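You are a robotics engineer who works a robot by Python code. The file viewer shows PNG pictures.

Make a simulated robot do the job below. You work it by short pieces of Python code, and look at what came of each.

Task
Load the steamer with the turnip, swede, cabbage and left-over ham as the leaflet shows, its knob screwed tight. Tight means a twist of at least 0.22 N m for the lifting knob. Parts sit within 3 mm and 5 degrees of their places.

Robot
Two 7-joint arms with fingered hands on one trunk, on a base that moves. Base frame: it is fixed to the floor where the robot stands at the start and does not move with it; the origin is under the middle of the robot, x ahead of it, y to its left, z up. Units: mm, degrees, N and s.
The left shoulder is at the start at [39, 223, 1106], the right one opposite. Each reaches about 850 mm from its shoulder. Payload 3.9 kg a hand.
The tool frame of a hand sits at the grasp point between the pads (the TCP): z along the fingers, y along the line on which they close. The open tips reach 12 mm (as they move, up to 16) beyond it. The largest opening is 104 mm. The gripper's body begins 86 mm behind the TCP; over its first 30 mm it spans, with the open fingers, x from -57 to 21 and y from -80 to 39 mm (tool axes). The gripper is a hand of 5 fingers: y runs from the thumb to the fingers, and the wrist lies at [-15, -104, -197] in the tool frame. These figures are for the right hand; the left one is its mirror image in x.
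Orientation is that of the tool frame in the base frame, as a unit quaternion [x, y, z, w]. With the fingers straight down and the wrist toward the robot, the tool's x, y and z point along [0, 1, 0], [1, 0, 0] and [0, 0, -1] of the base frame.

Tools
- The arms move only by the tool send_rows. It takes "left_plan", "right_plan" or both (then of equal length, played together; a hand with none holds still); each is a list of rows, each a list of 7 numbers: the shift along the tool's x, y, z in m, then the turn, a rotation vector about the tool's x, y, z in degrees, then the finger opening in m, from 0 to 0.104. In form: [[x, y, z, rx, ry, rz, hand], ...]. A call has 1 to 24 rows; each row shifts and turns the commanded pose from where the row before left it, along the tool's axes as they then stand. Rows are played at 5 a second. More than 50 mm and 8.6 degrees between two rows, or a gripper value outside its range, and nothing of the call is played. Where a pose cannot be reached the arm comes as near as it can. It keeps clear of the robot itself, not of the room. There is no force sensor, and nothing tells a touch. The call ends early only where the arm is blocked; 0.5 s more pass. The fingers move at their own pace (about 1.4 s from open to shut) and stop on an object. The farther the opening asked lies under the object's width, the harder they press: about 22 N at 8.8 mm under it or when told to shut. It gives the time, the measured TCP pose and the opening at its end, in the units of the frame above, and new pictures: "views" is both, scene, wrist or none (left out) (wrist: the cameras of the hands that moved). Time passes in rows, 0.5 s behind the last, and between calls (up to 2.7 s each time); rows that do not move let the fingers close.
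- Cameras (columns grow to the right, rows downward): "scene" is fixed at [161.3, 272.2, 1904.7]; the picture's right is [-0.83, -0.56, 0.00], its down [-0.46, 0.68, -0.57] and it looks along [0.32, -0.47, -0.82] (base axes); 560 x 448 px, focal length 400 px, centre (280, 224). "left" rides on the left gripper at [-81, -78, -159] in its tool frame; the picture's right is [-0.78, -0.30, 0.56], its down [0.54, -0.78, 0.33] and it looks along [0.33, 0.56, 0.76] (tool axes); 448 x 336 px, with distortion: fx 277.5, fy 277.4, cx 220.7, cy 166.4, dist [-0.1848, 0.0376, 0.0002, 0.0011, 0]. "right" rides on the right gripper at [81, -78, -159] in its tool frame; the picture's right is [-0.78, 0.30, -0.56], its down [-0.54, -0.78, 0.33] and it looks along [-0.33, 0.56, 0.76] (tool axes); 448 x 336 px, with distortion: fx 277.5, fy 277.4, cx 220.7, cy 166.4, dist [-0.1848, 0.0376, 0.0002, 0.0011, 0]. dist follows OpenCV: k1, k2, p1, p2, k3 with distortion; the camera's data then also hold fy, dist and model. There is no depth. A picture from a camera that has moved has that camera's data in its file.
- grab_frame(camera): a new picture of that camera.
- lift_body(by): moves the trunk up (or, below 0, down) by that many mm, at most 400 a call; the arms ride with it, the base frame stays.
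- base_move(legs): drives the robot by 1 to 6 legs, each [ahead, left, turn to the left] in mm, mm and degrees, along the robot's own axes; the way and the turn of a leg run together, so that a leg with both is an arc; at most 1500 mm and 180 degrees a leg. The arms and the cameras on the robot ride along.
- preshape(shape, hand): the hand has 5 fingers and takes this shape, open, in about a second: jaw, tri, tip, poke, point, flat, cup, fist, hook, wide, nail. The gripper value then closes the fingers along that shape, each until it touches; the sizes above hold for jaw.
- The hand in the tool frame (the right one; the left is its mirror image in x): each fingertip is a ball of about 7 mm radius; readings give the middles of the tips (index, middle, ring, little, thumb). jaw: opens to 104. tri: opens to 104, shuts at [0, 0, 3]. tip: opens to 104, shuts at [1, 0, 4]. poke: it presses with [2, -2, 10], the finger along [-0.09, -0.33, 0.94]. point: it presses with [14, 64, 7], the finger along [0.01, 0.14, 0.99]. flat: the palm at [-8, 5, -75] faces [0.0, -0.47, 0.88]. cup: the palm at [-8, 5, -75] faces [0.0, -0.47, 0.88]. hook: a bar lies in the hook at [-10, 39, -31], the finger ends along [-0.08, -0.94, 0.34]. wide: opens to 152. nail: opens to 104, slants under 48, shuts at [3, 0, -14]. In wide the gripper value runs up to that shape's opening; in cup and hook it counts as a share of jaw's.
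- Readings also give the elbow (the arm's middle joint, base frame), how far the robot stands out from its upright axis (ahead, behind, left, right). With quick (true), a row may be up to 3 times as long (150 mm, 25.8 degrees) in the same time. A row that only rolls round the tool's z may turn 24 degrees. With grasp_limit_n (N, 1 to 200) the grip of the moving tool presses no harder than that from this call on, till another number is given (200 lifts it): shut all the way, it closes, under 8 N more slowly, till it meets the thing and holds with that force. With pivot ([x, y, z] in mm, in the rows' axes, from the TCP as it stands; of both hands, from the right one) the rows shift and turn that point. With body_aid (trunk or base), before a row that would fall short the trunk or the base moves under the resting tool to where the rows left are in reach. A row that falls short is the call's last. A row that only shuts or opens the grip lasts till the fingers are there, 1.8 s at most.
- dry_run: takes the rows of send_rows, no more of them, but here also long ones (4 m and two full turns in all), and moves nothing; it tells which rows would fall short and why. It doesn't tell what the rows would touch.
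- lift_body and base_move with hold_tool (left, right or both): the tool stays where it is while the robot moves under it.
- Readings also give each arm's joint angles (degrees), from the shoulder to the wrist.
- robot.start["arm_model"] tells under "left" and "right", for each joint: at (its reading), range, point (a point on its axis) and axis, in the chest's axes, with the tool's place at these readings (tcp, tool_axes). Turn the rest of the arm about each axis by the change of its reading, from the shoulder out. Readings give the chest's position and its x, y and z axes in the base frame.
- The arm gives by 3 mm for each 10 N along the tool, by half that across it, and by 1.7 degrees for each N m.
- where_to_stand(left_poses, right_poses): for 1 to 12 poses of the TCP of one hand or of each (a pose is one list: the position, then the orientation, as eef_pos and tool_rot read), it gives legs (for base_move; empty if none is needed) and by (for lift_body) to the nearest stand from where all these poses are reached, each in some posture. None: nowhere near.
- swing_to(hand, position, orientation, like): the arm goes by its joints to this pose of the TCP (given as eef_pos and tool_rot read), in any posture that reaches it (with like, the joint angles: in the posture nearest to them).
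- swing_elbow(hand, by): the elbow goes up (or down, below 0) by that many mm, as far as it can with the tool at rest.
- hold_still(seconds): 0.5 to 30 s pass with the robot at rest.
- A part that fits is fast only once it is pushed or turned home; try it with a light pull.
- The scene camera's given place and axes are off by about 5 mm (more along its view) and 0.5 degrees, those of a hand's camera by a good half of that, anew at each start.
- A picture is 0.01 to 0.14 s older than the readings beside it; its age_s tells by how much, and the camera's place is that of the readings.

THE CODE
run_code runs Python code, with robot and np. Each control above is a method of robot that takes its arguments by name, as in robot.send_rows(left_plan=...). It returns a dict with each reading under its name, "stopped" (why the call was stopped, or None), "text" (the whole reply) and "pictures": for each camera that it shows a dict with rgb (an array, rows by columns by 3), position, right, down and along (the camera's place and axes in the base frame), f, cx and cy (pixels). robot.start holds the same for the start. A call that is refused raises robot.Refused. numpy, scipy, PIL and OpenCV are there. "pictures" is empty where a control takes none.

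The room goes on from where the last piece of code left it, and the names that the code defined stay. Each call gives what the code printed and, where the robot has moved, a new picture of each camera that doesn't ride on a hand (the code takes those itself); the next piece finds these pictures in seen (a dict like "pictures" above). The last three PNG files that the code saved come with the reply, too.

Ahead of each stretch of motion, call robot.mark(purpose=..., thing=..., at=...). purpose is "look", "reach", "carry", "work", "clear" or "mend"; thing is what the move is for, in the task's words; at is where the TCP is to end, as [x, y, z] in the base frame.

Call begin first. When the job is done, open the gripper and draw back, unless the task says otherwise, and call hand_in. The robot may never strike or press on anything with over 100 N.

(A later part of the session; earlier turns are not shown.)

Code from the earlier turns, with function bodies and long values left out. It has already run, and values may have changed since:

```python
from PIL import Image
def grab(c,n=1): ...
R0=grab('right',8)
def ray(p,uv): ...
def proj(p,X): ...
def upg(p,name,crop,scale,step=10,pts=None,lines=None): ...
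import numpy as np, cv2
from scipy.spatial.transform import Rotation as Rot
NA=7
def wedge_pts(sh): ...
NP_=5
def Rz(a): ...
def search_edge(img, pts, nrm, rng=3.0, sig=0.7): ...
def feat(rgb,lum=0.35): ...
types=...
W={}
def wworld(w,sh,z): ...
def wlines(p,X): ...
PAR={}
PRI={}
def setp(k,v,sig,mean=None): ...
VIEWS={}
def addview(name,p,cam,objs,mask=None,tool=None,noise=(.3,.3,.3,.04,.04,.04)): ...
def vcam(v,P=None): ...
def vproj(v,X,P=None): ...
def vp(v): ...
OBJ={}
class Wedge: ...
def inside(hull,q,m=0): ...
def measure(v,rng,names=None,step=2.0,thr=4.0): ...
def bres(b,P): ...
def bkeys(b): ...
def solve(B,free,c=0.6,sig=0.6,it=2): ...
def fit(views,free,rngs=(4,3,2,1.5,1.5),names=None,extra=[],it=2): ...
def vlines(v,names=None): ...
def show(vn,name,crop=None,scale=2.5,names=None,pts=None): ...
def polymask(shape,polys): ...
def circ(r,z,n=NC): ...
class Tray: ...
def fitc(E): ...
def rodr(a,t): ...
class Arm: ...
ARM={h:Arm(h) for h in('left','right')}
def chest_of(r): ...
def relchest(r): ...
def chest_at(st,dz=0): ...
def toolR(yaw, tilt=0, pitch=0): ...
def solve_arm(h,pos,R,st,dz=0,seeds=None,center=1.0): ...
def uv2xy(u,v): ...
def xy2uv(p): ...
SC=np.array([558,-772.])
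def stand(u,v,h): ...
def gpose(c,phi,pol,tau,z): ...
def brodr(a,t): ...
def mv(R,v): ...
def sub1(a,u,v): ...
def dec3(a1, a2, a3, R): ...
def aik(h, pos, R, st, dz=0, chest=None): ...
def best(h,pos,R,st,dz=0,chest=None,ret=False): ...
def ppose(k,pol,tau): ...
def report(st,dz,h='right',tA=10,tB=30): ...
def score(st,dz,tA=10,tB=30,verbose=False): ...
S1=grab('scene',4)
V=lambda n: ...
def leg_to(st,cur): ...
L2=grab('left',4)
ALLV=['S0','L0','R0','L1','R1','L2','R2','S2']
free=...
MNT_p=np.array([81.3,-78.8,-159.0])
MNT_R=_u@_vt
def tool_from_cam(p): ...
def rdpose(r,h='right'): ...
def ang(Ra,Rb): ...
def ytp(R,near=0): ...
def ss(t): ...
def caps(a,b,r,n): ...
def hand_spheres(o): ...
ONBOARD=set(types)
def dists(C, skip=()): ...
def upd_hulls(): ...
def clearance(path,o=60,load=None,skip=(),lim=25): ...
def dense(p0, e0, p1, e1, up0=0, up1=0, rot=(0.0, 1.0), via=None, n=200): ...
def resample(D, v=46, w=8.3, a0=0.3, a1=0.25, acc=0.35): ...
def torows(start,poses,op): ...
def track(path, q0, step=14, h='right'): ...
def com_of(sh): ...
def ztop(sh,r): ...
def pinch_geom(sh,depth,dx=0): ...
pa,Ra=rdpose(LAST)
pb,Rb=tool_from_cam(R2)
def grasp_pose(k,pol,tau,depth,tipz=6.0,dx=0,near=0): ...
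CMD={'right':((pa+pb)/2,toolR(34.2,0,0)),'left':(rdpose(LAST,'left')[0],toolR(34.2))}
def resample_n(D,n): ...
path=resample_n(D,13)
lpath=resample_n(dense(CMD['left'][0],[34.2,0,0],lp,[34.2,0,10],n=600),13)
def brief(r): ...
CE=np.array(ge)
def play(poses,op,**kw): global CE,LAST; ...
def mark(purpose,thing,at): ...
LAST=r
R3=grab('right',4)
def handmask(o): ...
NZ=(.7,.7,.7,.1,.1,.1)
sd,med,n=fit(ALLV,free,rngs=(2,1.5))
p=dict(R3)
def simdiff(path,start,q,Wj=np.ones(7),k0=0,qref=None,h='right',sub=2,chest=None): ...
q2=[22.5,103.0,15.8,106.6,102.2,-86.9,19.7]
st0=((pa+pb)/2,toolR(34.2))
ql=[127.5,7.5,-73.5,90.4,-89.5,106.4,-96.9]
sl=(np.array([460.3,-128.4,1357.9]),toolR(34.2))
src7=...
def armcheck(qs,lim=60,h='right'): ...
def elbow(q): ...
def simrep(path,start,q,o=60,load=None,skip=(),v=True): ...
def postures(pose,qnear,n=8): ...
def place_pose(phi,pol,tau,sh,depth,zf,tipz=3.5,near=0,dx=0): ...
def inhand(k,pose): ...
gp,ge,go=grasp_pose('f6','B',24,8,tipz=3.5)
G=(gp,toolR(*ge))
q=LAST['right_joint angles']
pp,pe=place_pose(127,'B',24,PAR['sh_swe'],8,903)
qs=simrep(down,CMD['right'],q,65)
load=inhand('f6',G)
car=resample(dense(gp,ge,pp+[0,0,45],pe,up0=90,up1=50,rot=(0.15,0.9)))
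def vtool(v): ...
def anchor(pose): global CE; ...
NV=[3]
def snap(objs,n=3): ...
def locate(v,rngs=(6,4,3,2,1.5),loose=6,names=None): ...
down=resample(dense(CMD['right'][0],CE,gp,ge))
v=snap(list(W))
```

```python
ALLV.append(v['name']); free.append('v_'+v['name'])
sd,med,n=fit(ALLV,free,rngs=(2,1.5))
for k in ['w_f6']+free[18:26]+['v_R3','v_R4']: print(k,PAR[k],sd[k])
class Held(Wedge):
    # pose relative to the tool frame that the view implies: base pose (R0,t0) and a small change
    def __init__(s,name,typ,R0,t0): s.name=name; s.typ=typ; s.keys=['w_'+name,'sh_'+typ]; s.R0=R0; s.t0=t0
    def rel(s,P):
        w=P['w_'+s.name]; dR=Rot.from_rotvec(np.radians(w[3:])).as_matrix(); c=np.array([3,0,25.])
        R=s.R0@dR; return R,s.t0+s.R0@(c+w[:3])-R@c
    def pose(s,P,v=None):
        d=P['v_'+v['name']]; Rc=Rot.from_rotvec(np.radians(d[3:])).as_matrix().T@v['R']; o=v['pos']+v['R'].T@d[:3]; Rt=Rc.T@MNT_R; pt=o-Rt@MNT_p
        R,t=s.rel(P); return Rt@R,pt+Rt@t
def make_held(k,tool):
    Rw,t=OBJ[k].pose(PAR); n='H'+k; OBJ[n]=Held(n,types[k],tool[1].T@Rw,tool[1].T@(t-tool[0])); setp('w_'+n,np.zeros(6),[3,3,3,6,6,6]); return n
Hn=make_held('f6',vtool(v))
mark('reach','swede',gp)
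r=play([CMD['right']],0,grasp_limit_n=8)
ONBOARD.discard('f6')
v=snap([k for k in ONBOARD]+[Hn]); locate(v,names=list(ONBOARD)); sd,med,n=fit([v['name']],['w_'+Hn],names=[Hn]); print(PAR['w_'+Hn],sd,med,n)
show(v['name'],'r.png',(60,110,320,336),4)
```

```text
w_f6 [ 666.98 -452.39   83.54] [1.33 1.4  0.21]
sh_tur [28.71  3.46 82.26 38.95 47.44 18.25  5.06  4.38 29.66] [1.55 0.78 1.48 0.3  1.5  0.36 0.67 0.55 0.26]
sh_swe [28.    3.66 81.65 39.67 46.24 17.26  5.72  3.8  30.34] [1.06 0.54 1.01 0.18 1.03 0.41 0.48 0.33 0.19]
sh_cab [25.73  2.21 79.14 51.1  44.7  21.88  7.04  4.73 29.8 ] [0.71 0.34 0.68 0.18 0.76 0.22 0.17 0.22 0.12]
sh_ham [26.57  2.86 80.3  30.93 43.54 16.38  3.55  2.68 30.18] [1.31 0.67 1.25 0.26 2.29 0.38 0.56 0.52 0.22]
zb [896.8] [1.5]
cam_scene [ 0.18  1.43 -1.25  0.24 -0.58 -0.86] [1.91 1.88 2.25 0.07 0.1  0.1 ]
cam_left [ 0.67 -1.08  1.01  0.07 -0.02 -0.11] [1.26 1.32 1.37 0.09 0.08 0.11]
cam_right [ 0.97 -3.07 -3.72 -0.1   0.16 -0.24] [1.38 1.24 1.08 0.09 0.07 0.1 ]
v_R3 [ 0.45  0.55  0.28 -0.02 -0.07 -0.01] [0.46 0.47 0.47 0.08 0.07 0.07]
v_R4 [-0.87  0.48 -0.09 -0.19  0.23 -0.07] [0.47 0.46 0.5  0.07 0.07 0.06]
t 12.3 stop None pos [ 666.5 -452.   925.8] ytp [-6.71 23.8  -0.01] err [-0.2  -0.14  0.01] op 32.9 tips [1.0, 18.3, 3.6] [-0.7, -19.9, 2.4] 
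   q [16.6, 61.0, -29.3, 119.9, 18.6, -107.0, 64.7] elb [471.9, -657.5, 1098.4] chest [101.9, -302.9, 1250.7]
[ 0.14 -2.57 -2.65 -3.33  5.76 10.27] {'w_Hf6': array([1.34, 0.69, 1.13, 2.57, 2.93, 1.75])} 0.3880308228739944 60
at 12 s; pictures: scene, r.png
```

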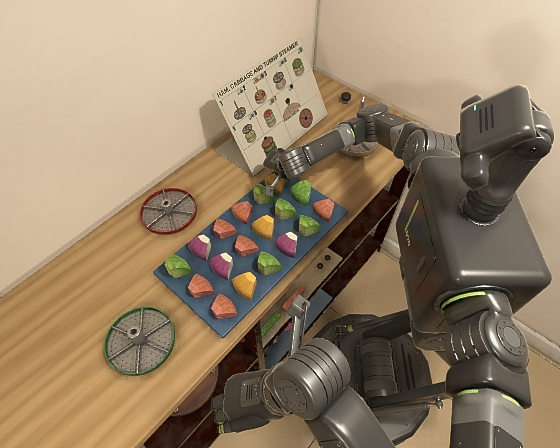

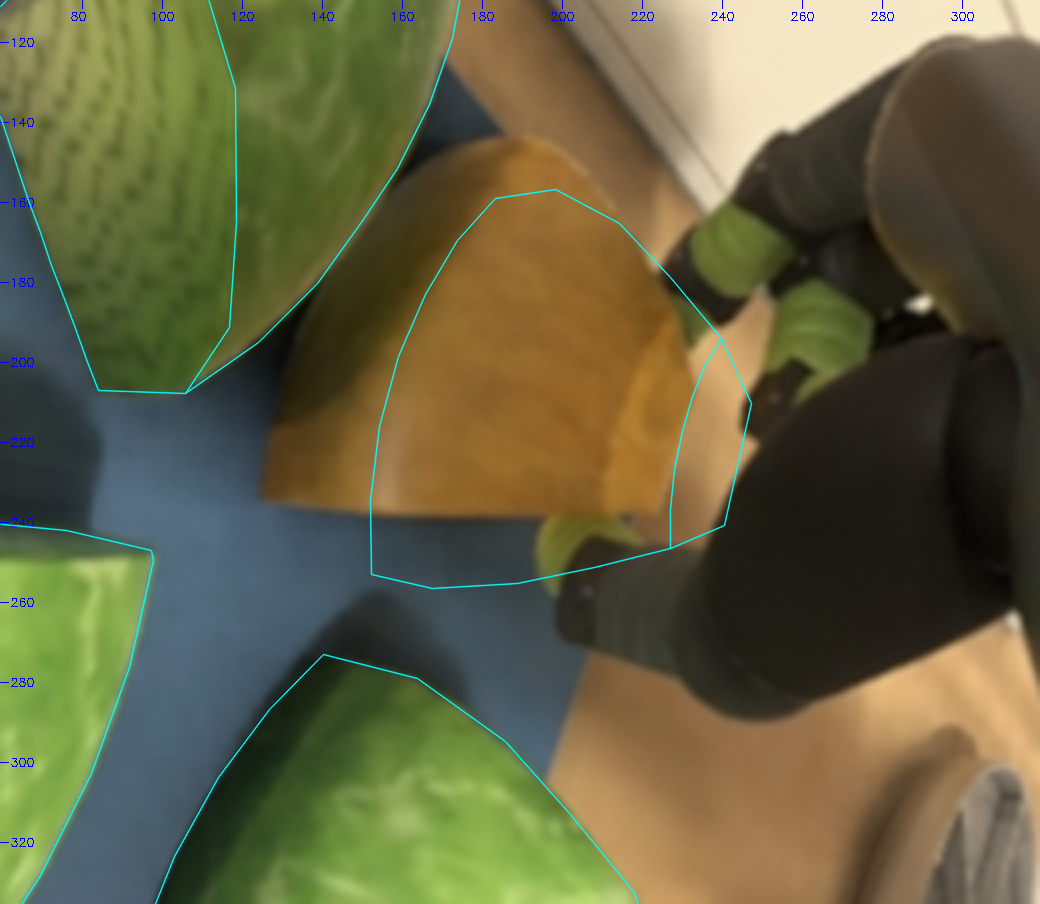

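```python
print(LAST['text'])
v5=v; v5['objs']=list(ONBOARD)+['f6b']; types['f6b']='swe'
w=PAR['w_f6']; d=np.array([np.cos(np.radians(w[2])),np.sin(np.radians(w[2]))])
setp('w_f6b',np.r_[w[:2]+17*d,w[2]],[10,10,10]); OBJ['f6b']=Wedge('f6b','swe','zb')
print(fit(['R5'],['w_f6b'],rngs=(10,8,6,4,3,2,2),names=['f6b']),PAR['w_f6b'],w)
Rw,t=OBJ['f6b'].pose(PAR); pt,Rt=vtool(v5)
print((np.array(LAST['right_fingertips'])@Rt.T+pt-t)@Rw+[52,0,0])
show('R5','r.png',(110,130,280,290),6,pts=vproj(v5,np.array(LAST['right_fingertips'])@Rt.T+pt))
p2=grab('right',3); print(np.abs(p2['rgb'].astype(int)-v5['p']['rgb']).mean())
```

```text
time: 12.3
left_eef_pos: [266.7, 175.7, 1200.0]
left_tool_rot: [0.467, 0.88, -0.076, -0.042]
left_opening: 103.6
left_shape: jaw
left_fingertips: [[-6.1, 58.2, 3.2], [10.7, 59.6, 4.3], [27.8, 58.9, -0.4], [42.2, 57.2, -18.9], [-0.2, -58.6, 1.6]]
left_joint angles: [113.7, 71.6, -84.2, 119.8, -89.6, 92.8, -132.2]
left_elbow: [-74.1, 216.8, 1306.1]
right_eef_pos: [666.5, -452.0, 925.8]
right_tool_rot: [0.731, 0.65, -0.154, 0.137]
right_opening: 32.9
right_shape: tip
right_fingertips: [[1.0, 18.3, 3.6], [-9.5, -3.6, -51.4], [-24.2, -7.0, -60.1], [-35.8, -6.2, -67.0], [-0.7, -19.9, 2.4]]
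right_joint angles: [16.6, 61.0, -29.3, 119.9, 18.6, -107.0, 64.7]
right_elbow: [471.9, -657.5, 1098.4]
right joints allow a turn about the tool's z of: [10.0, -240.0]
trunk travel left (down, up): [-364.0, 27.0]
robot x, y, heading: [122.5, -286.8, 34.0]
stands out: [459.0, 323.0, 596.0, 585.0]
chest position: [101.9, -302.9, 1250.7]
chest axes: [[0.8259, 0.5638, -0.0034], [-0.5638, 0.8259, 0.0001], [0.0029, 0.0018, 1.0]]
({'w_f6b': array([0.06, 0.07, 0.14])}, np.float64(0.21065015865744544), 150) [ 668.75 -431.08   81.74] [ 666.98 -452.39   83.54]
[[ 30.7  -18.03  26.66]
 [ 43.28   4.24  81.07]
 [ 33.39   7.46  95.04]
 [ 25.68   6.51 106.11]
 [ 28.82  20.14  28.39]]
2.6165231717687076
at 12 s; pictures: r.png
```

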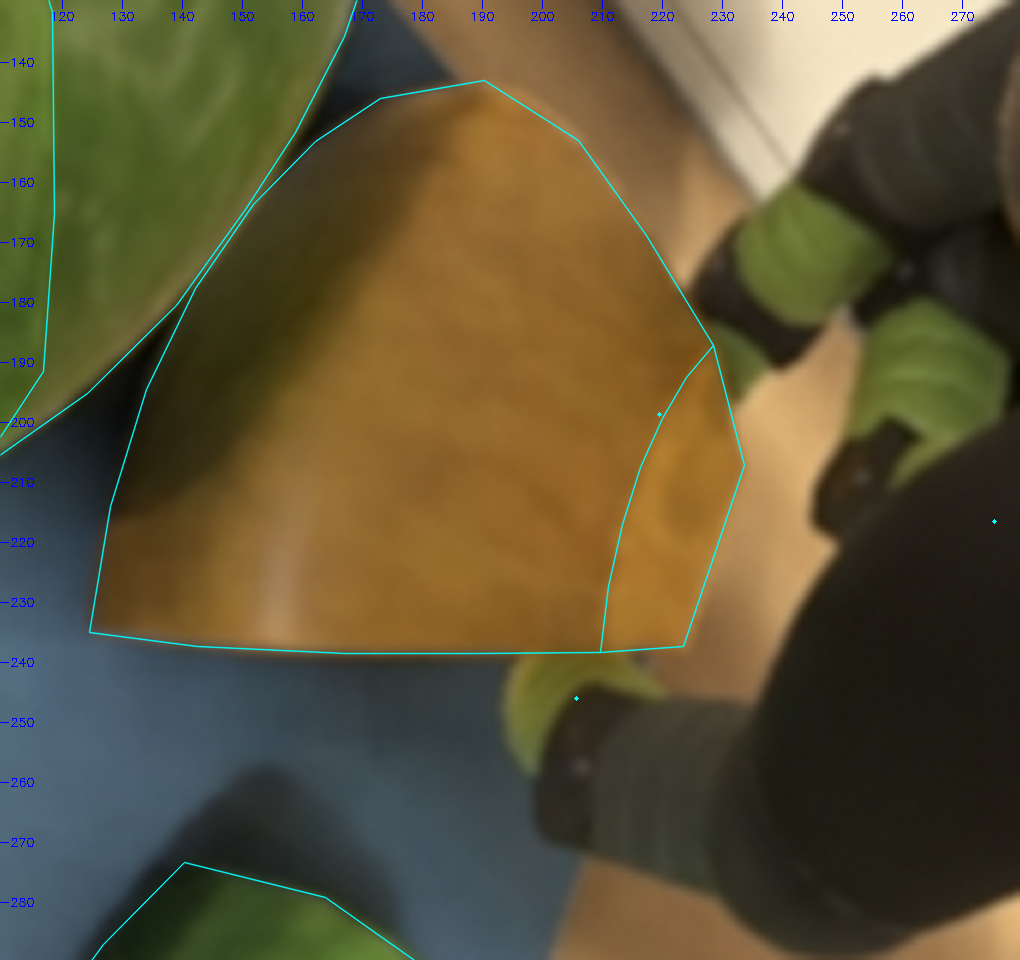

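```python
r=robot.hold_still(seconds=0.5); LAST=r; brief(r); print(r['right_fingertips'])
v=snap(list(ONBOARD)+['f6b']); PAR['v_'+v['name']]=PAR['v_R5'].copy()
print(fit([v['name']],['w_f6b'],rngs=(3,2,2),names=['f6b']),PAR['w_f6b'])
upg(v['p'],'r.png',(170,160,270,280),9)
```

```text
t 12.8 stop None pos [ 666.5 -452.   925.8] ytp [-6.71 23.8  -0.01] err [-0.2  -0.14  0.01] op 21.0 tips [0.7, 9.4, 2.6] [0.3, -11.5, 1.4] 
   q [16.6, 61.0, -29.3, 119.9, 18.6, -107.0, 64.7] elb [471.9, -657.5, 1098.4] chest [101.8, -302.9, 1250.7]
[[0.7, 9.4, 2.6], [-9.5, -3.9, -56.8], [-24.5, -5.6, -64.0], [-36.6, -6.8, -69.2], [0.3, -11.5, 1.4]]
({'w_f6b': array([0.17, 0.17, 0.5 ])}, np.float64(0.812030090965783), 40) [ 668.03 -431.67   84.92]
at 13 s; pictures: scene, r.png
```

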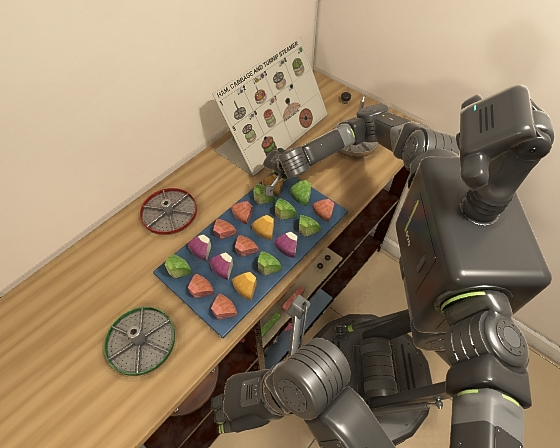

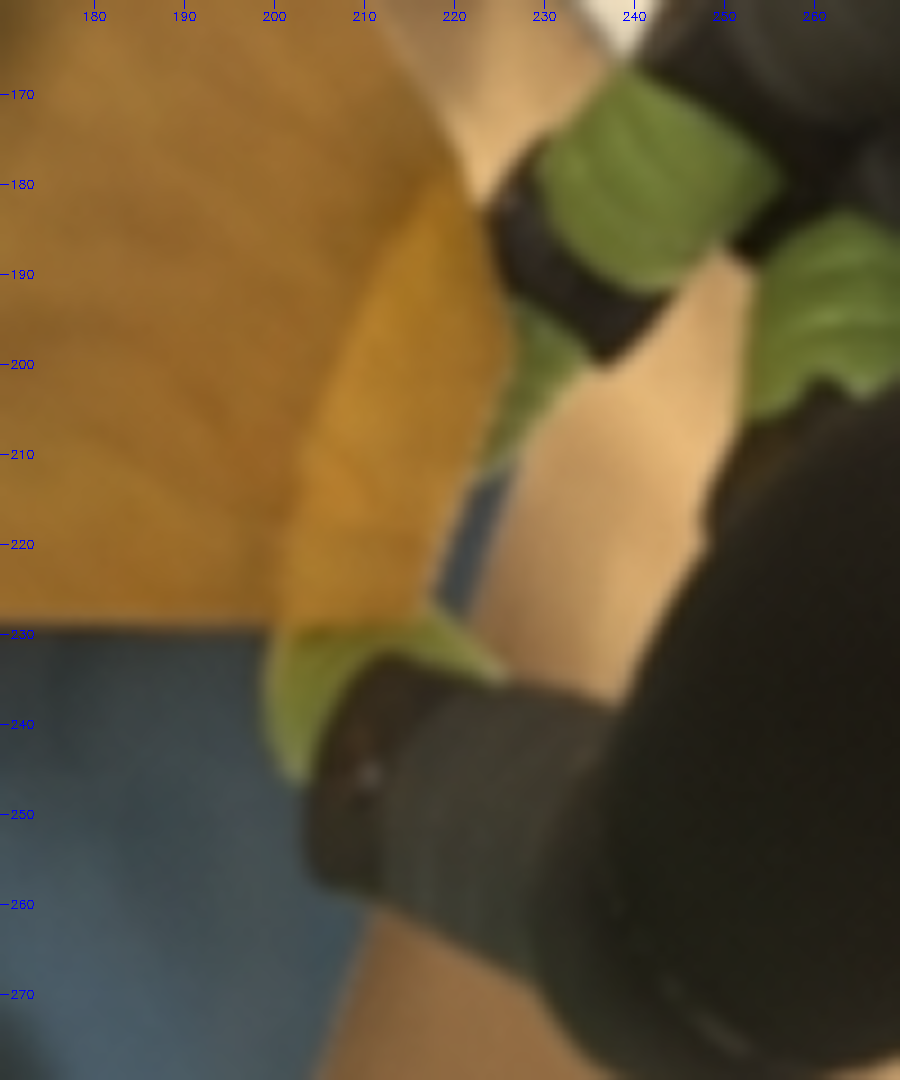

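```python
v6=v
print(fit(['R6'],['w_f6b'],rngs=(12,10,8,6,4,3,2,2),names=['f6b']),PAR['w_f6b'],PAR['w_f5'])
def toolcam():
    d=PAR['cam_right']; R=Rot.from_rotvec(np.radians(d[3:])).as_matrix().T@MNT_R
    return {'position':MNT_p+MNT_R.T@d[:3],'right':R[0],'down':R[1],'along':R[2],'f':277.5,'fy':277.4,'cx':220.7,'cy':166.4,'dist':R0['dist']}
def bright(p,gam=0.55):
    q=dict(p); q['rgb']=(255*(p['rgb']/255.)**gam).astype(np.uint8); return q
tc=toolcam()
tips=lambda r:proj(tc,np.array(r['right_fingertips'])[[0,4]])
upg(bright(VIEWS['R4']['p']),'s.png',(170,110,310,310),5,pts=tips(VIEWS['R4']['rd']))
upg(bright(v6['p']),'r.png',(170,110,310,310),5,pts=tips(v6['rd']))
upg(bright(L2),'l.png',(130,110,290,330),5)
```

```text
({'w_f6b': array([0.06, 0.1 , 0.15])}, np.float64(0.1683981401516723), 135) [ 670.34 -419.87   81.38] [ 677.15 -361.48  -99.34]
at 13 s; pictures: s.png, r.png, l.png
```

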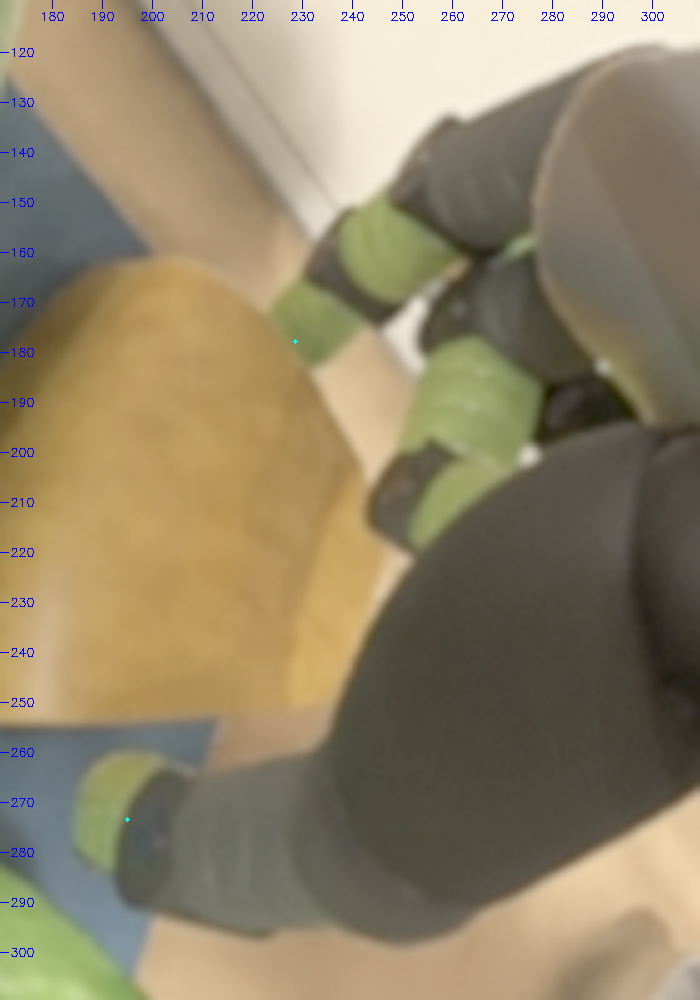

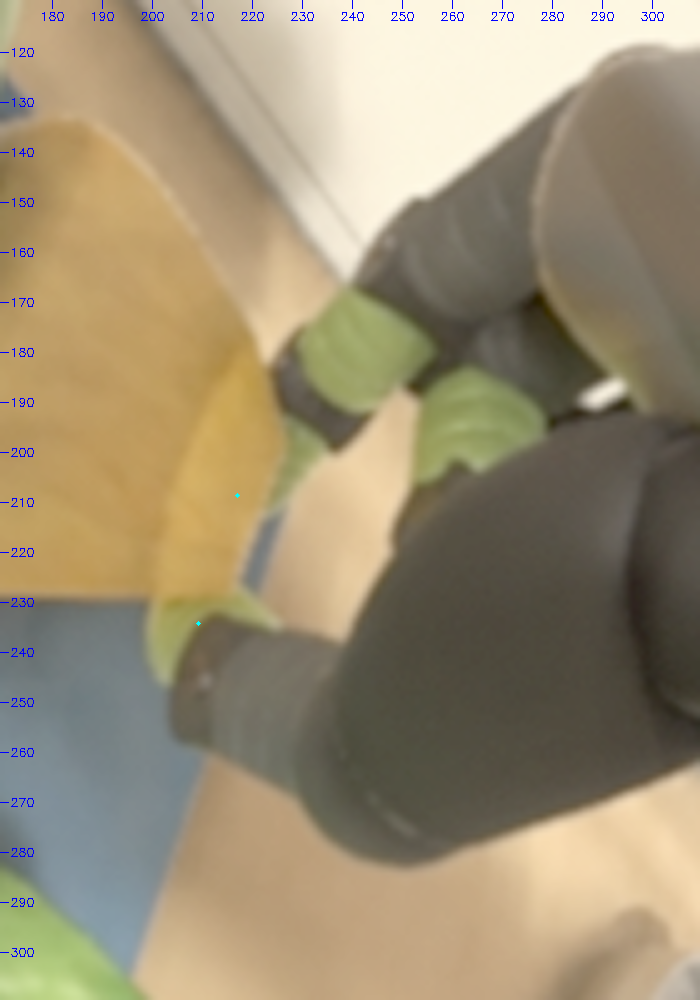

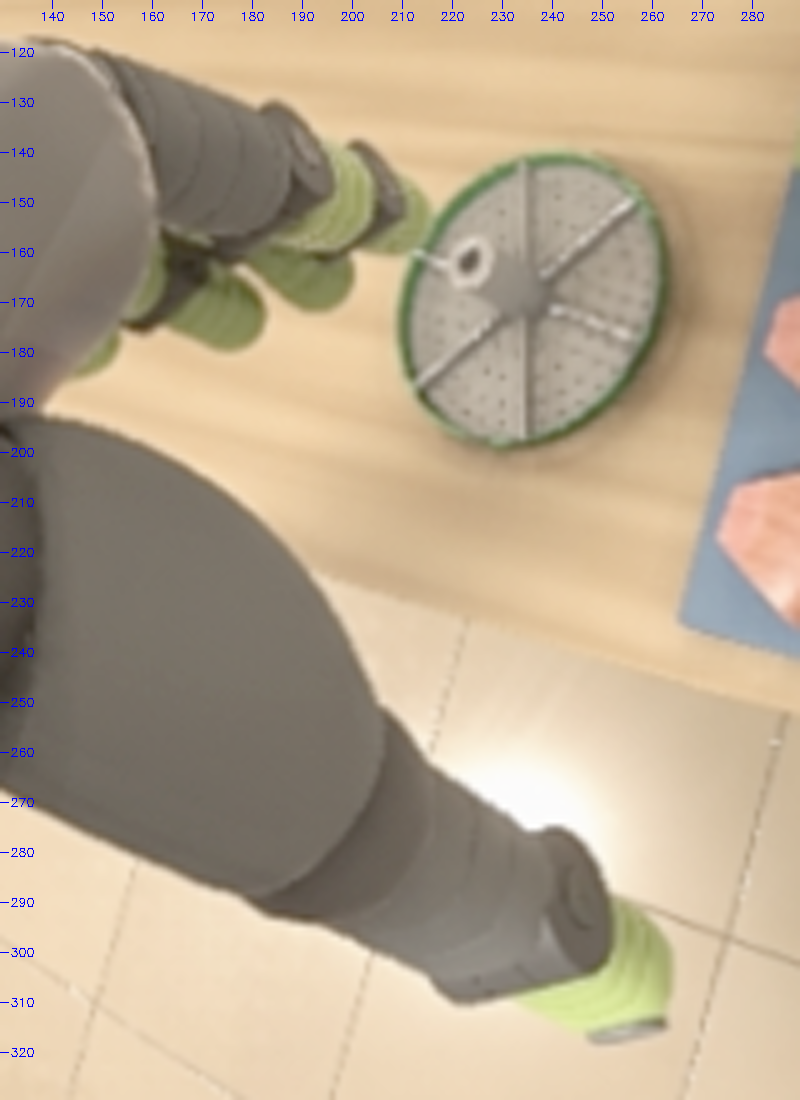

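```python
def onx(uv,x):
    o,d=ray(tc,uv); return o+d*(x-o[0])/d[0]
for nm,uv,xs in [('idx DIP bolt',(233,160.5),(6,8,10)),('idx PIP bolt',(253.5,141.5),(8,10,12)),('idx DIP c',(240,164),(0,2)),('idx PIP c',(260,148),(2,4)),('th bolt',(201.3,277.5),(7,9,11)),('th IP c',(207,277),(0,2)),('th MCP',(255,268),(0,4)),
                 ('R6 idx DIP bolt',(226,182),(6,8,10)),('R6 PIP bolt',(247,158),(8,10,12)),('R6 th bolt',(210.5,245.5),(7,9,11))]:
    print(nm,[onx(uv,x).round(0) for x in xs])
upg(bright(VIEWS['R4']['p'],.7),'s.png',(250,270,340,336),10)
upg(bright(R3,.7),'r.png',(225,265,335,336),9)
upg(S1,'l.png',(322,85,392,155),14)
```

```text
idx DIP bolt [array([ 6., 48., -6.]), array([  8.,  45., -10.]), array([ 10.,  41., -14.])]
idx PIP bolt [array([  8.,  53., -31.]), array([ 10.,  50., -35.]), array([ 12.,  46., -38.])]
idx DIP c [array([ 0., 48., -8.]), array([  2.,  45., -11.])]
idx PIP c [array([  2.,  51., -33.]), array([  4.,  47., -36.])]
th bolt [array([  7., -46., -21.]), array([  9., -47., -25.]), array([ 11., -48., -28.])]
th IP c [array([  0., -43., -14.]), array([  2., -44., -18.])]
th MCP [array([  0., -39., -57.]), array([  4., -41., -62.])]
R6 idx DIP bolt [array([ 6., 27., -7.]), array([  8.,  24., -11.]), array([ 10.,  21., -15.])]
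R6 PIP bolt [array([  8.,  38., -30.]), array([ 10.,  35., -33.]), array([ 12.,  32., -37.])]
R6 th bolt [array([  7., -26., -19.]), array([  9., -27., -22.]), array([ 11., -28., -26.])]
at 13 s; pictures: s.png, r.png, l.png
```

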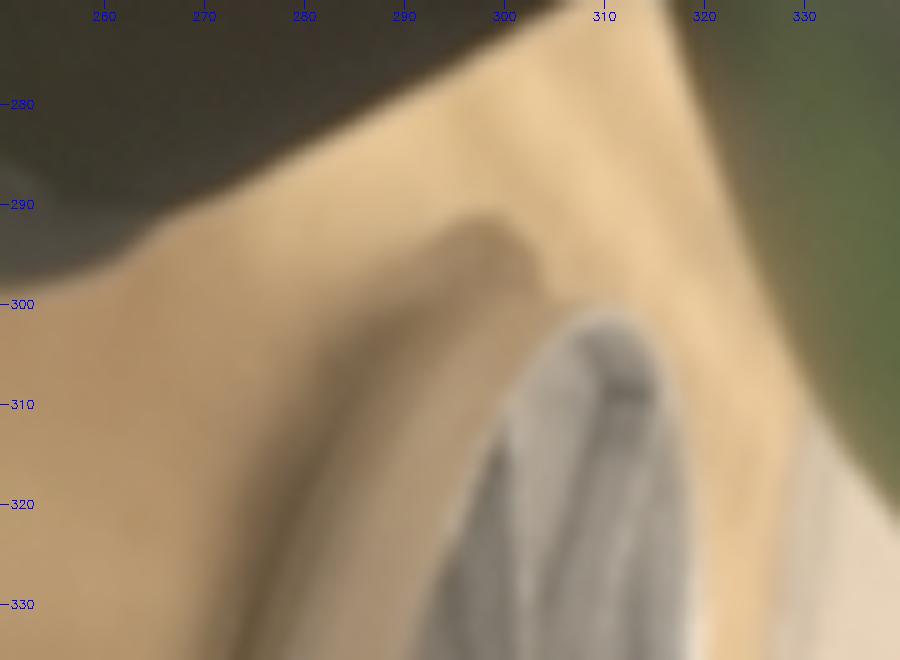

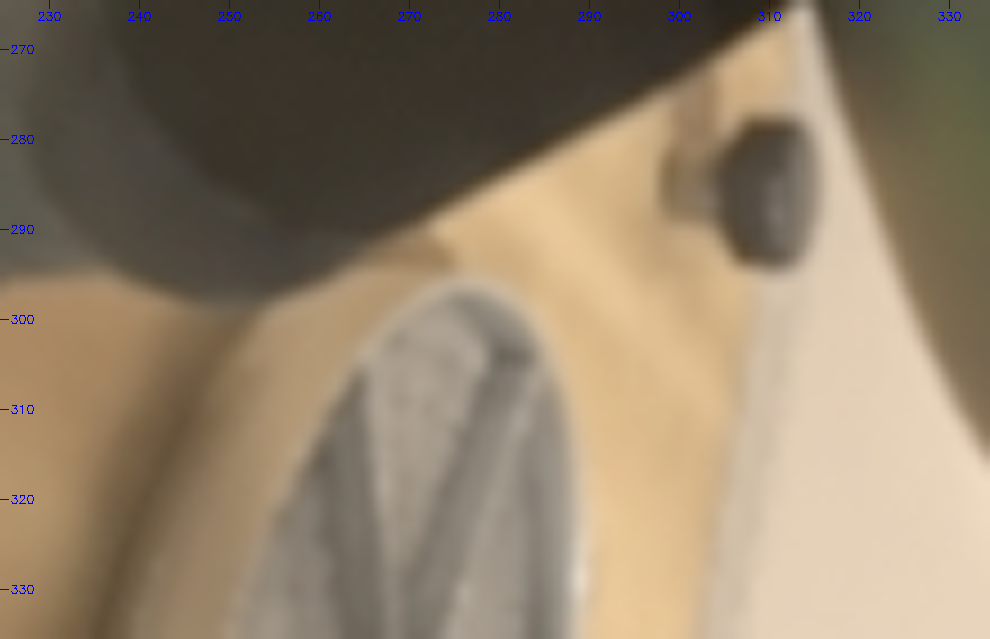

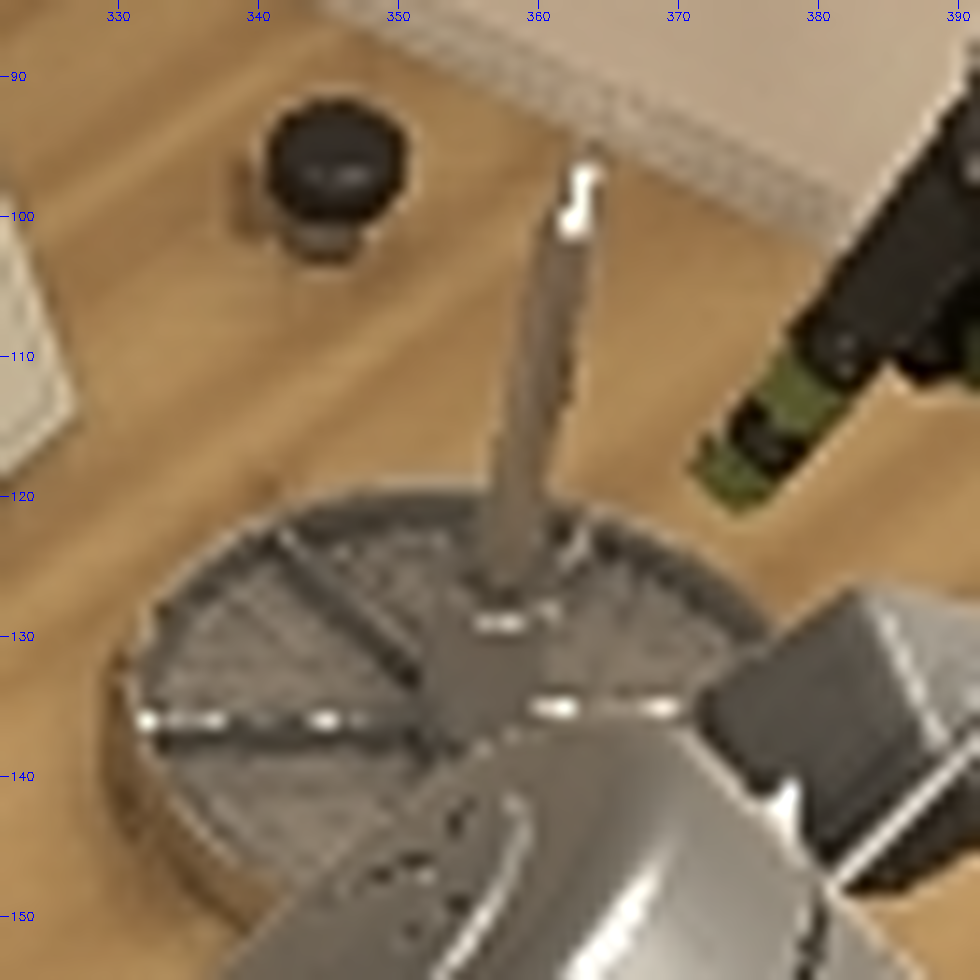

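```python
def sideface(vn,k,side,sc=9):
    v=VIEWS[vn]; sh=PAR['sh_'+types[k]]; Rw,t=OBJ[k].pose(PAR); h=np.radians(sh[8])*side
    S_,Z=np.meshgrid(np.arange(22,90,1/sc),np.arange(58,-6,-1/sc)); d=np.array([np.cos(h),np.sin(h)]); n=np.array([np.sin(h),-np.cos(h)])*side*sh[1]
    X=np.stack([S_*d[0]+n[0]-52,S_*d[1]+n[1],Z],-1).reshape(-1,3)@Rw.T+t; uv=vproj(v,X).astype(np.float32).reshape(*S_.shape,2)
    im=cv2.remap(bright(v['p'],.75)['rgb'],uv[...,0],uv[...,1],cv2.INTER_CUBIC).copy()
    Pw=wedge_pts(sh)[0:NP_*NA:NA]
    for p in Pw: cv2.circle(im,(int((np.sqrt(p[0]**2+p[1]**2-sh[1]**2)-22)*sc),int((58-p[2])*sc)),3,(0,255,255),-1)
    for z in range(0,55,10): cv2.line(im,(0,int((58-z)*sc)),(12,int((58-z)*sc)),(0,0,255),1)
    return im
ims=[sideface('R3','f5',-1),sideface('R4','f5',-1),sideface('R0','n4',1),sideface('L0','m2',1),sideface('R0','f4',1),sideface('L0','f3',-1)]
Image.fromarray(np.vstack([np.hstack(ims[:2]),np.hstack(ims[2:4])])).save('s.png'); Image.fromarray(np.hstack(ims[4:])).save('l.png')
```

```text
at 13 s; pictures: s.png, l.png
```

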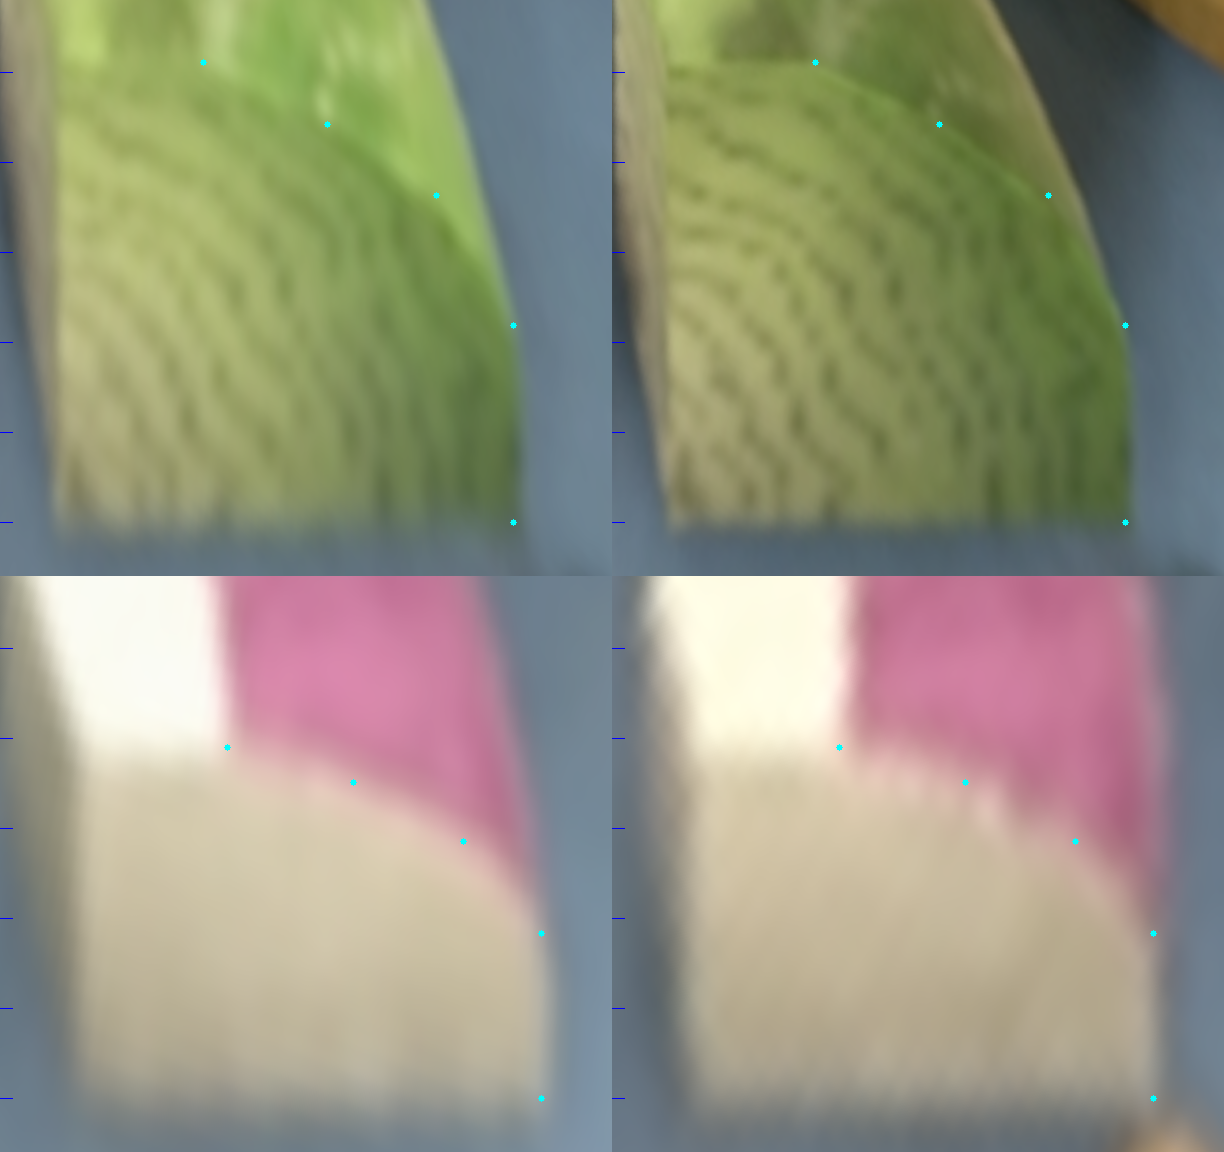

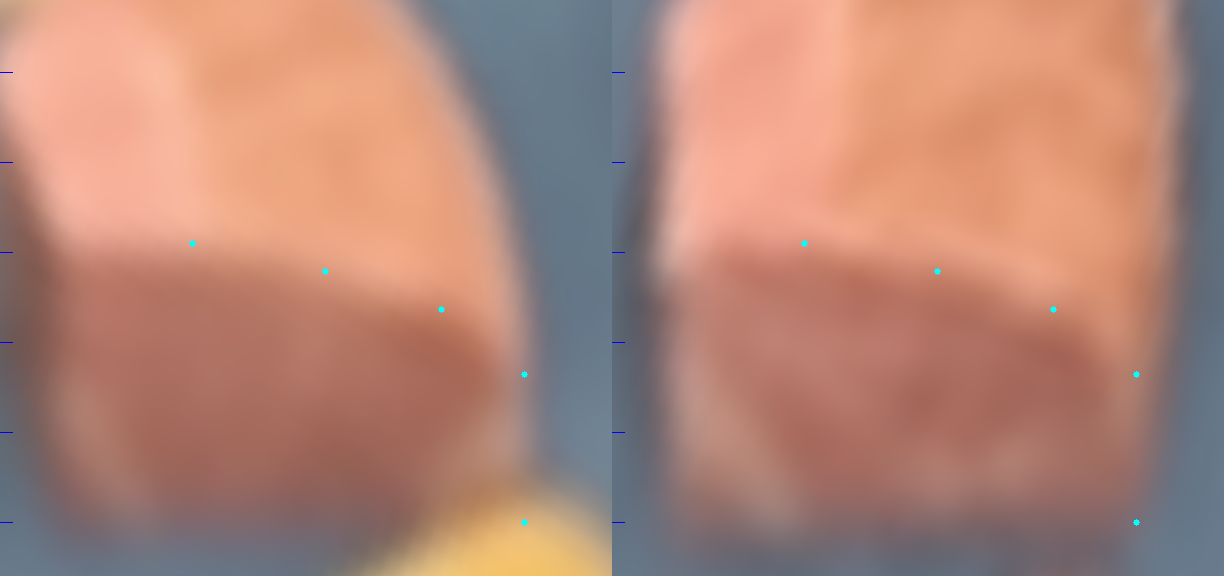

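```python
src8=r'''
def hand_spheres(o):
    y=o/2+7; S=[]; k=(64.5-o)/2
    S+=caps((0,-y-.6,2.9),(0,-y-6.5-.3*k,-21),(7.3,9),5)+caps((0,-y-6.5-.3*k,-21),(2,-40+.3*k,-62),(9.5,13),4)+caps((2,-40+.3*k,-62),(0,-45,-98),(15,20),2)
    S+=caps((0,y-.4,3.7),(1,y+7+.2*k,-10),(7,8),3)+caps((1,y+7+.2*k,-10),(3,y+10+.5*k,-35),(8,9),3)+caps((3,y+10+.5*k,-35),(10,28,-80),(9,12),4)
    for x,z in ((-9,0),(-27,-7),(-42,-13)):
        S+=caps((x,-4,-47+z),(x,12,-35+z),8,3)+caps((x,12,-35+z),(x,36,-46+z),9,3)+caps((x,36,-46+z),(x,26,-85),10,3)
    for x in (-42,-17,8): S+=caps((x,22,-88),(x*.8-3,-45,-135),(16,19),5)
    S+=caps((-15,-50,-140),(-15,-80,-172),36,3)+[(-15,-104,-197,55),(86,-86,-170,27)]+caps((70,-86,-170),(20,-86,-175),14,3)
    return np.array(S,float)
ZC={'swe':(27,12.5),'tur':(27,12.5),'cab':(33,15),'ham':(21,11.5)}
def tgrasp(typ,tilt=0,zc=None):
    # tool pose in the wedge's frame (origin at local point 52,0,0), thumb on the narrow end
    sh=PAR['sh_'+typ]; zt,zi=zc or ZC[typ]; a=np.array([sh[0]-7-52,0,zt]); b=np.array([sh[2]+7-52,0,zi])
    pitch=np.degrees(np.arctan2(a[2]-b[2],b[0]-a[0]))-0.7
    R=toolR(0,0,pitch)@Rot.from_euler('y',-tilt,degrees=True).as_matrix(); return (a+b)/2-R@[0,-0.4,3.3],R
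def comp(A,B): return A[0]+A[1]@B[0],A[1]@B[1]
def inv(A): return -A[1].T@A[0],A[1].T
def wpose(k,v=None): R,t=OBJ[k].pose(PAR,v); return t,R
def seat(phi,typ,zf,th=0,h0=0,dr=0,c=None):
    # wedge pose over its pocket, tipped outward by th about its outer lower edge
    R_=PAR['sh_'+typ][2]; Rl=Rot.from_euler('y',th,degrees=True).as_matrix(); t=np.array([R_+dr,0,h0])+Rl@[52-R_,0,0]
    return np.r_[SC if c is None else c,zf]+Rz(phi)@t,Rz(phi)@Rl
def E_(pose,near): return ytp(pose[1],near)
'''
open('g2.py','w').write(src8); exec(src8)
PAR['w_f6_old']=PAR['w_f6'].copy()
# f6 has moved: keep the old object for the old pictures, use f6b from here on
ONBOARD.add('f6b'); upd_hulls()
wp=wpose('f6b'); phi=PAR['w_f6b'][2]; print(wp[0],phi)
Rd=toolR(phi,0,4); idx_tool=np.array([0,37.6,3.7])
def at_idx(r,z): return wp[0]+wp[1]@[r-52,0,z]-Rd@idx_tool
p0=CMD['right'][0]; pA=at_idx(78.5,34); pB=at_idx(78.5-31,34); pC=at_idx(78.5-31+15,34)
e1=[phi,0,4]
D1=dense(p0,CE,pA,e1,up0=70,up1=55,rot=(0.2,0.85),via=[p0+[0,-15,75]],n=400)
path1=resample(D1,a1=.2); q=LAST['right_joint angles']
qs=simrep(path1,CMD['right'],q,62); print([ (p[0]-p0).round(0) for p in path1])
G=tgrasp('swe'); wp2=(wp[0]-wp[1]@[28,0,0],wp[1]); gpz=comp(wp2,G); print(gpz[0],E_(gpz,phi))
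path2=resample(dense(pA,e1,gpz[0],E_(gpz,phi))); qs2=simrep(path2,path1[-1],qs[-1],62,skip=['f6b'])
load=(wedge_pts(PAR['sh_swe'])-[52,0,0]-G[0])@G[1]
for ph in (127,7,-113,247,67,187,-53):
    pl=comp(seat(ph,'swe',903,4,5,1),G); e=E_(pl,ph); print(ph)
    car=resample(dense(gpz[0],E_(gpz,phi),pl[0],e,up0=200,up1=260,rot=(0.12,0.8),n=400)); simrep(car,gpz,qs2[-1],53,load,skip=['f6b','tier','hub'])
```

```text
[ 670.34 -419.87  896.8 ] 81.37624395792157
 rows 16 err 0.0 margin 3 (J2,row 12) end 7 maxdq 27 q [-45. 140. -23. 102.  50.  33.  43.] elbow [ 535. -537. 1412.] arm {} {('hand', 'm6'): (9.1, 0), ('hand', 'f5'): (2.9, 15), ('hand', 'f6b'): (0.8, 15)}
[array([ 0., -0., 14.]), array([ 0., -1., 42.]), array([ 0., -1., 55.]), array([ 0., -1., 59.]), array([ 0., -0., 62.]), array([ 1.,  1., 63.]), array([ 1.,  2., 64.]), array([ 1.,  4., 63.]), array([ 1.,  6., 63.]), array([ 1.,  8., 61.]), array([ 1., 10., 59.]), array([ 2., 13., 55.]), array([ 2., 16., 50.]), array([ 2., 19., 40.]), array([ 2., 21., 21.]), array([ 2., 21., 11.])]
[ 666.72 -443.73  919.71] [81.38 -0.   11.4 ]
 rows 3 err 0.0 margin 4 (J2,row 2) end 4 maxdq 2 q [-49. 143. -22. 101.  48.  29.  47.] elbow [ 543. -514. 1408.] arm {} {('hand', 'f5'): (1.1, 1), ('hand', 'table'): (14.6, 2)}
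127
 rows 15 err 0.0 margin 1 (J2,row 2) end 23 maxdq 16 q [ -5. 124. -73. 100.  -9.  45.  16.] elbow [ 436. -685. 1416.] arm {'stem': (31, 14)} {('hand', 'f5'): (12.2, 0), ('load', 'm6'): (13.8, 0), ('hand', 'stem'): (7.9, 14)}
7
 rows 18 err 0.0 margin 0 (J2,row 3) end 26 maxdq 14 q [  1. 121. -77.  94.  20.  17. 104.] elbow [ 424. -702. 1403.] arm {'stem': (31, 17)} {('hand', 'f5'): (11.6, 0), ('load', 'm6'): (13.8, 0), ('hand', 'stem'): (7.9, 17)}
-113
 rows 31 err 440.6 margin 0 (J2,row 10) end 2 maxdq 341 q [ -49.   85.   14.  126.   63. -113. -122.] elbow [ 437. -737. 1220.] arm {} {('hand', 'f5'): (12.2, 0), ('load', 'm6'): (13.7, 0), ('hand', 'stem'): (-5.5, 26), ('load', 'stem'): (7.4, 25)}
247
 rows 28 err 0.0 margin 0 (J2,row 18) end 22 maxdq 9 q [-13. 125. -76. 101. -53.  23. -65.] elbow [ 451. -669. 1420.] arm {'stem': (31, 27)} {('hand', 'f5'): (12.0, 0), ('load', 'm6'): (13.7, 0), ('load', 'stem'): (6.6, 22), ('hand', 'stem'): (-4.9, 23)}
67
 rows 15 err 0.0 margin 0 (J2,row 3) end 26 maxdq 12 q [ -2. 121. -73.  96.  13.  36.  56.] elbow [ 431. -696. 1406.] arm {'stem': (31, 14)} {('hand', 'f5'): (11.8, 0), ('load', 'm6'): (13.8, 0), ('hand', 'stem'): (7.9, 14)}
187
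 rows 21 err 0.0 margin 0 (J2,row 4) end 22 maxdq 10 q [-10. 125. -74. 103. -32.  40. -25.] elbow [ 445. -672. 1423.] arm {'stem': (31, 20)} {('hand', 'f5'): (12.0, 0), ('load', 'm6'): (13.8, 0), ('load', 'stem'): (13.0, 15), ('hand', 'stem'): (4.0, 16)}
-53
 rows 24 err 1012.4 margin 0 (J2,row 11) end 5 maxdq 161 q [ 165.  138.  -87.   75. -154.  102.  155.] elbow [ 339. -692. 1031.] arm {'table': (37, 17), 'wall': (26, 21)} {('hand', 'f5'): (12.2, 0), ('load', 'm6'): (13.8, 0), ('load', 'stem'): (9.3, 18), ('hand', 'stem'): (2.1, 19)}
at 13 s; pictures: none, as the robot has not moved
```

```python
def dry(poses,op=60):
    if len(poses)>24: poses=[poses[i] for i in np.linspace(0,len(poses)-1,24).round().astype(int)]
    t=robot.dry_run(right_plan=torows(CMD['right'],poses,op))['text']; print('DRY:',t.split('\nright fingertips')[0]); return 'every row' in t
pl=comp(seat(127,'swe',903,4,5,1),G); car=resample(dense(gpz[0],E_(gpz,phi),pl[0],E_(pl,127),up0=200,up1=260,rot=(0.12,0.8),n=400))
dry(path1+path2+car)
for ph in (247,307):
    pl=comp(seat(ph,'swe',903,4,5,1),G); car=resample(dense(gpz[0],E_(gpz,phi),pl[0],E_(pl,ph),up0=200,up1=260,rot=(0.12,0.8),n=400)); dry(path1+path2+car)
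```

```text
DRY: every row is in reach
DRY: every row is in reach
DRY: every row is in reach
at 13 s; pictures: scene
```

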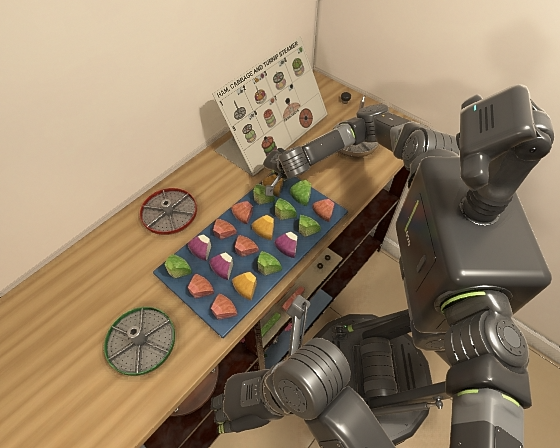

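```python
D1=dense(p0+[0,-4,2],CE,pA+[0,0,22],e1,up0=70,up1=35,rot=(0.2,0.95),via=[p0+[0,-15,75]],n=400)
path1=[(p0+[0,-4,2],CMD['right'][1])]+resample(D1,a1=.2)
qs=simrep(path1,CMD['right'],LAST['right_joint angles'],62)
mark('mend','swede',pA)
r=play(path1,62,grasp_limit_n=10)
v=snap(list(ONBOARD)); print(locate(v,names=[k for k in ONBOARD if k!='f6b'],rngs=(8,6,4,3,2))[1:],PAR['v_'+v['name']])
print(fit([v['name']],['w_f6b'],names=['f6b'],rngs=(6,4,3,2)),PAR['w_f6b'])
print('tool by view',vtool(v)[0]-CMD['right'][0],'by cam',tool_from_cam(v['p'])[0]-CMD['right'][0])
show(v['name'],'r.png')
```

```text
rows 16 err 0.2 margin 4 (J6,row 2) end 41 maxdq 40 q [ -6.  91. -10. 103. 111. -48. -46.] elbow [ 460. -722. 1250.] arm {} {('hand', 'f6b'): (14.5, 0), ('hand', 'm6'): (4.9, 0)}
t 16.5 stop None pos [ 667.8 -429.6  960.9] ytp [81.51  0.05  3.79] err [-0.93  0.9   1.79] op 64.5 tips [0.2, 37.4, 4.3] [1.1, -38.6, 3.2] 
   q [-39.6, 140.5, -24.7, 103.5, 45.5, 33.1, 47.7] elb [526.6, -545.9, 1431.3] chest [100.9, -301.5, 1250.6]
(np.float64(0.4090391439154274), 1037) [ 2.94  0.96 -0.37  0.1  -0.44  0.24]
({'w_f6b': array([0.08, 0.06, 0.21])}, np.float64(0.3337226613268662), 199) [ 670.72 -418.24   82.42]
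tool by view [0.48 1.14 1.27] by cam [-0.71  1.55  0.48]
at 17 s; pictures: scene, r.png
```

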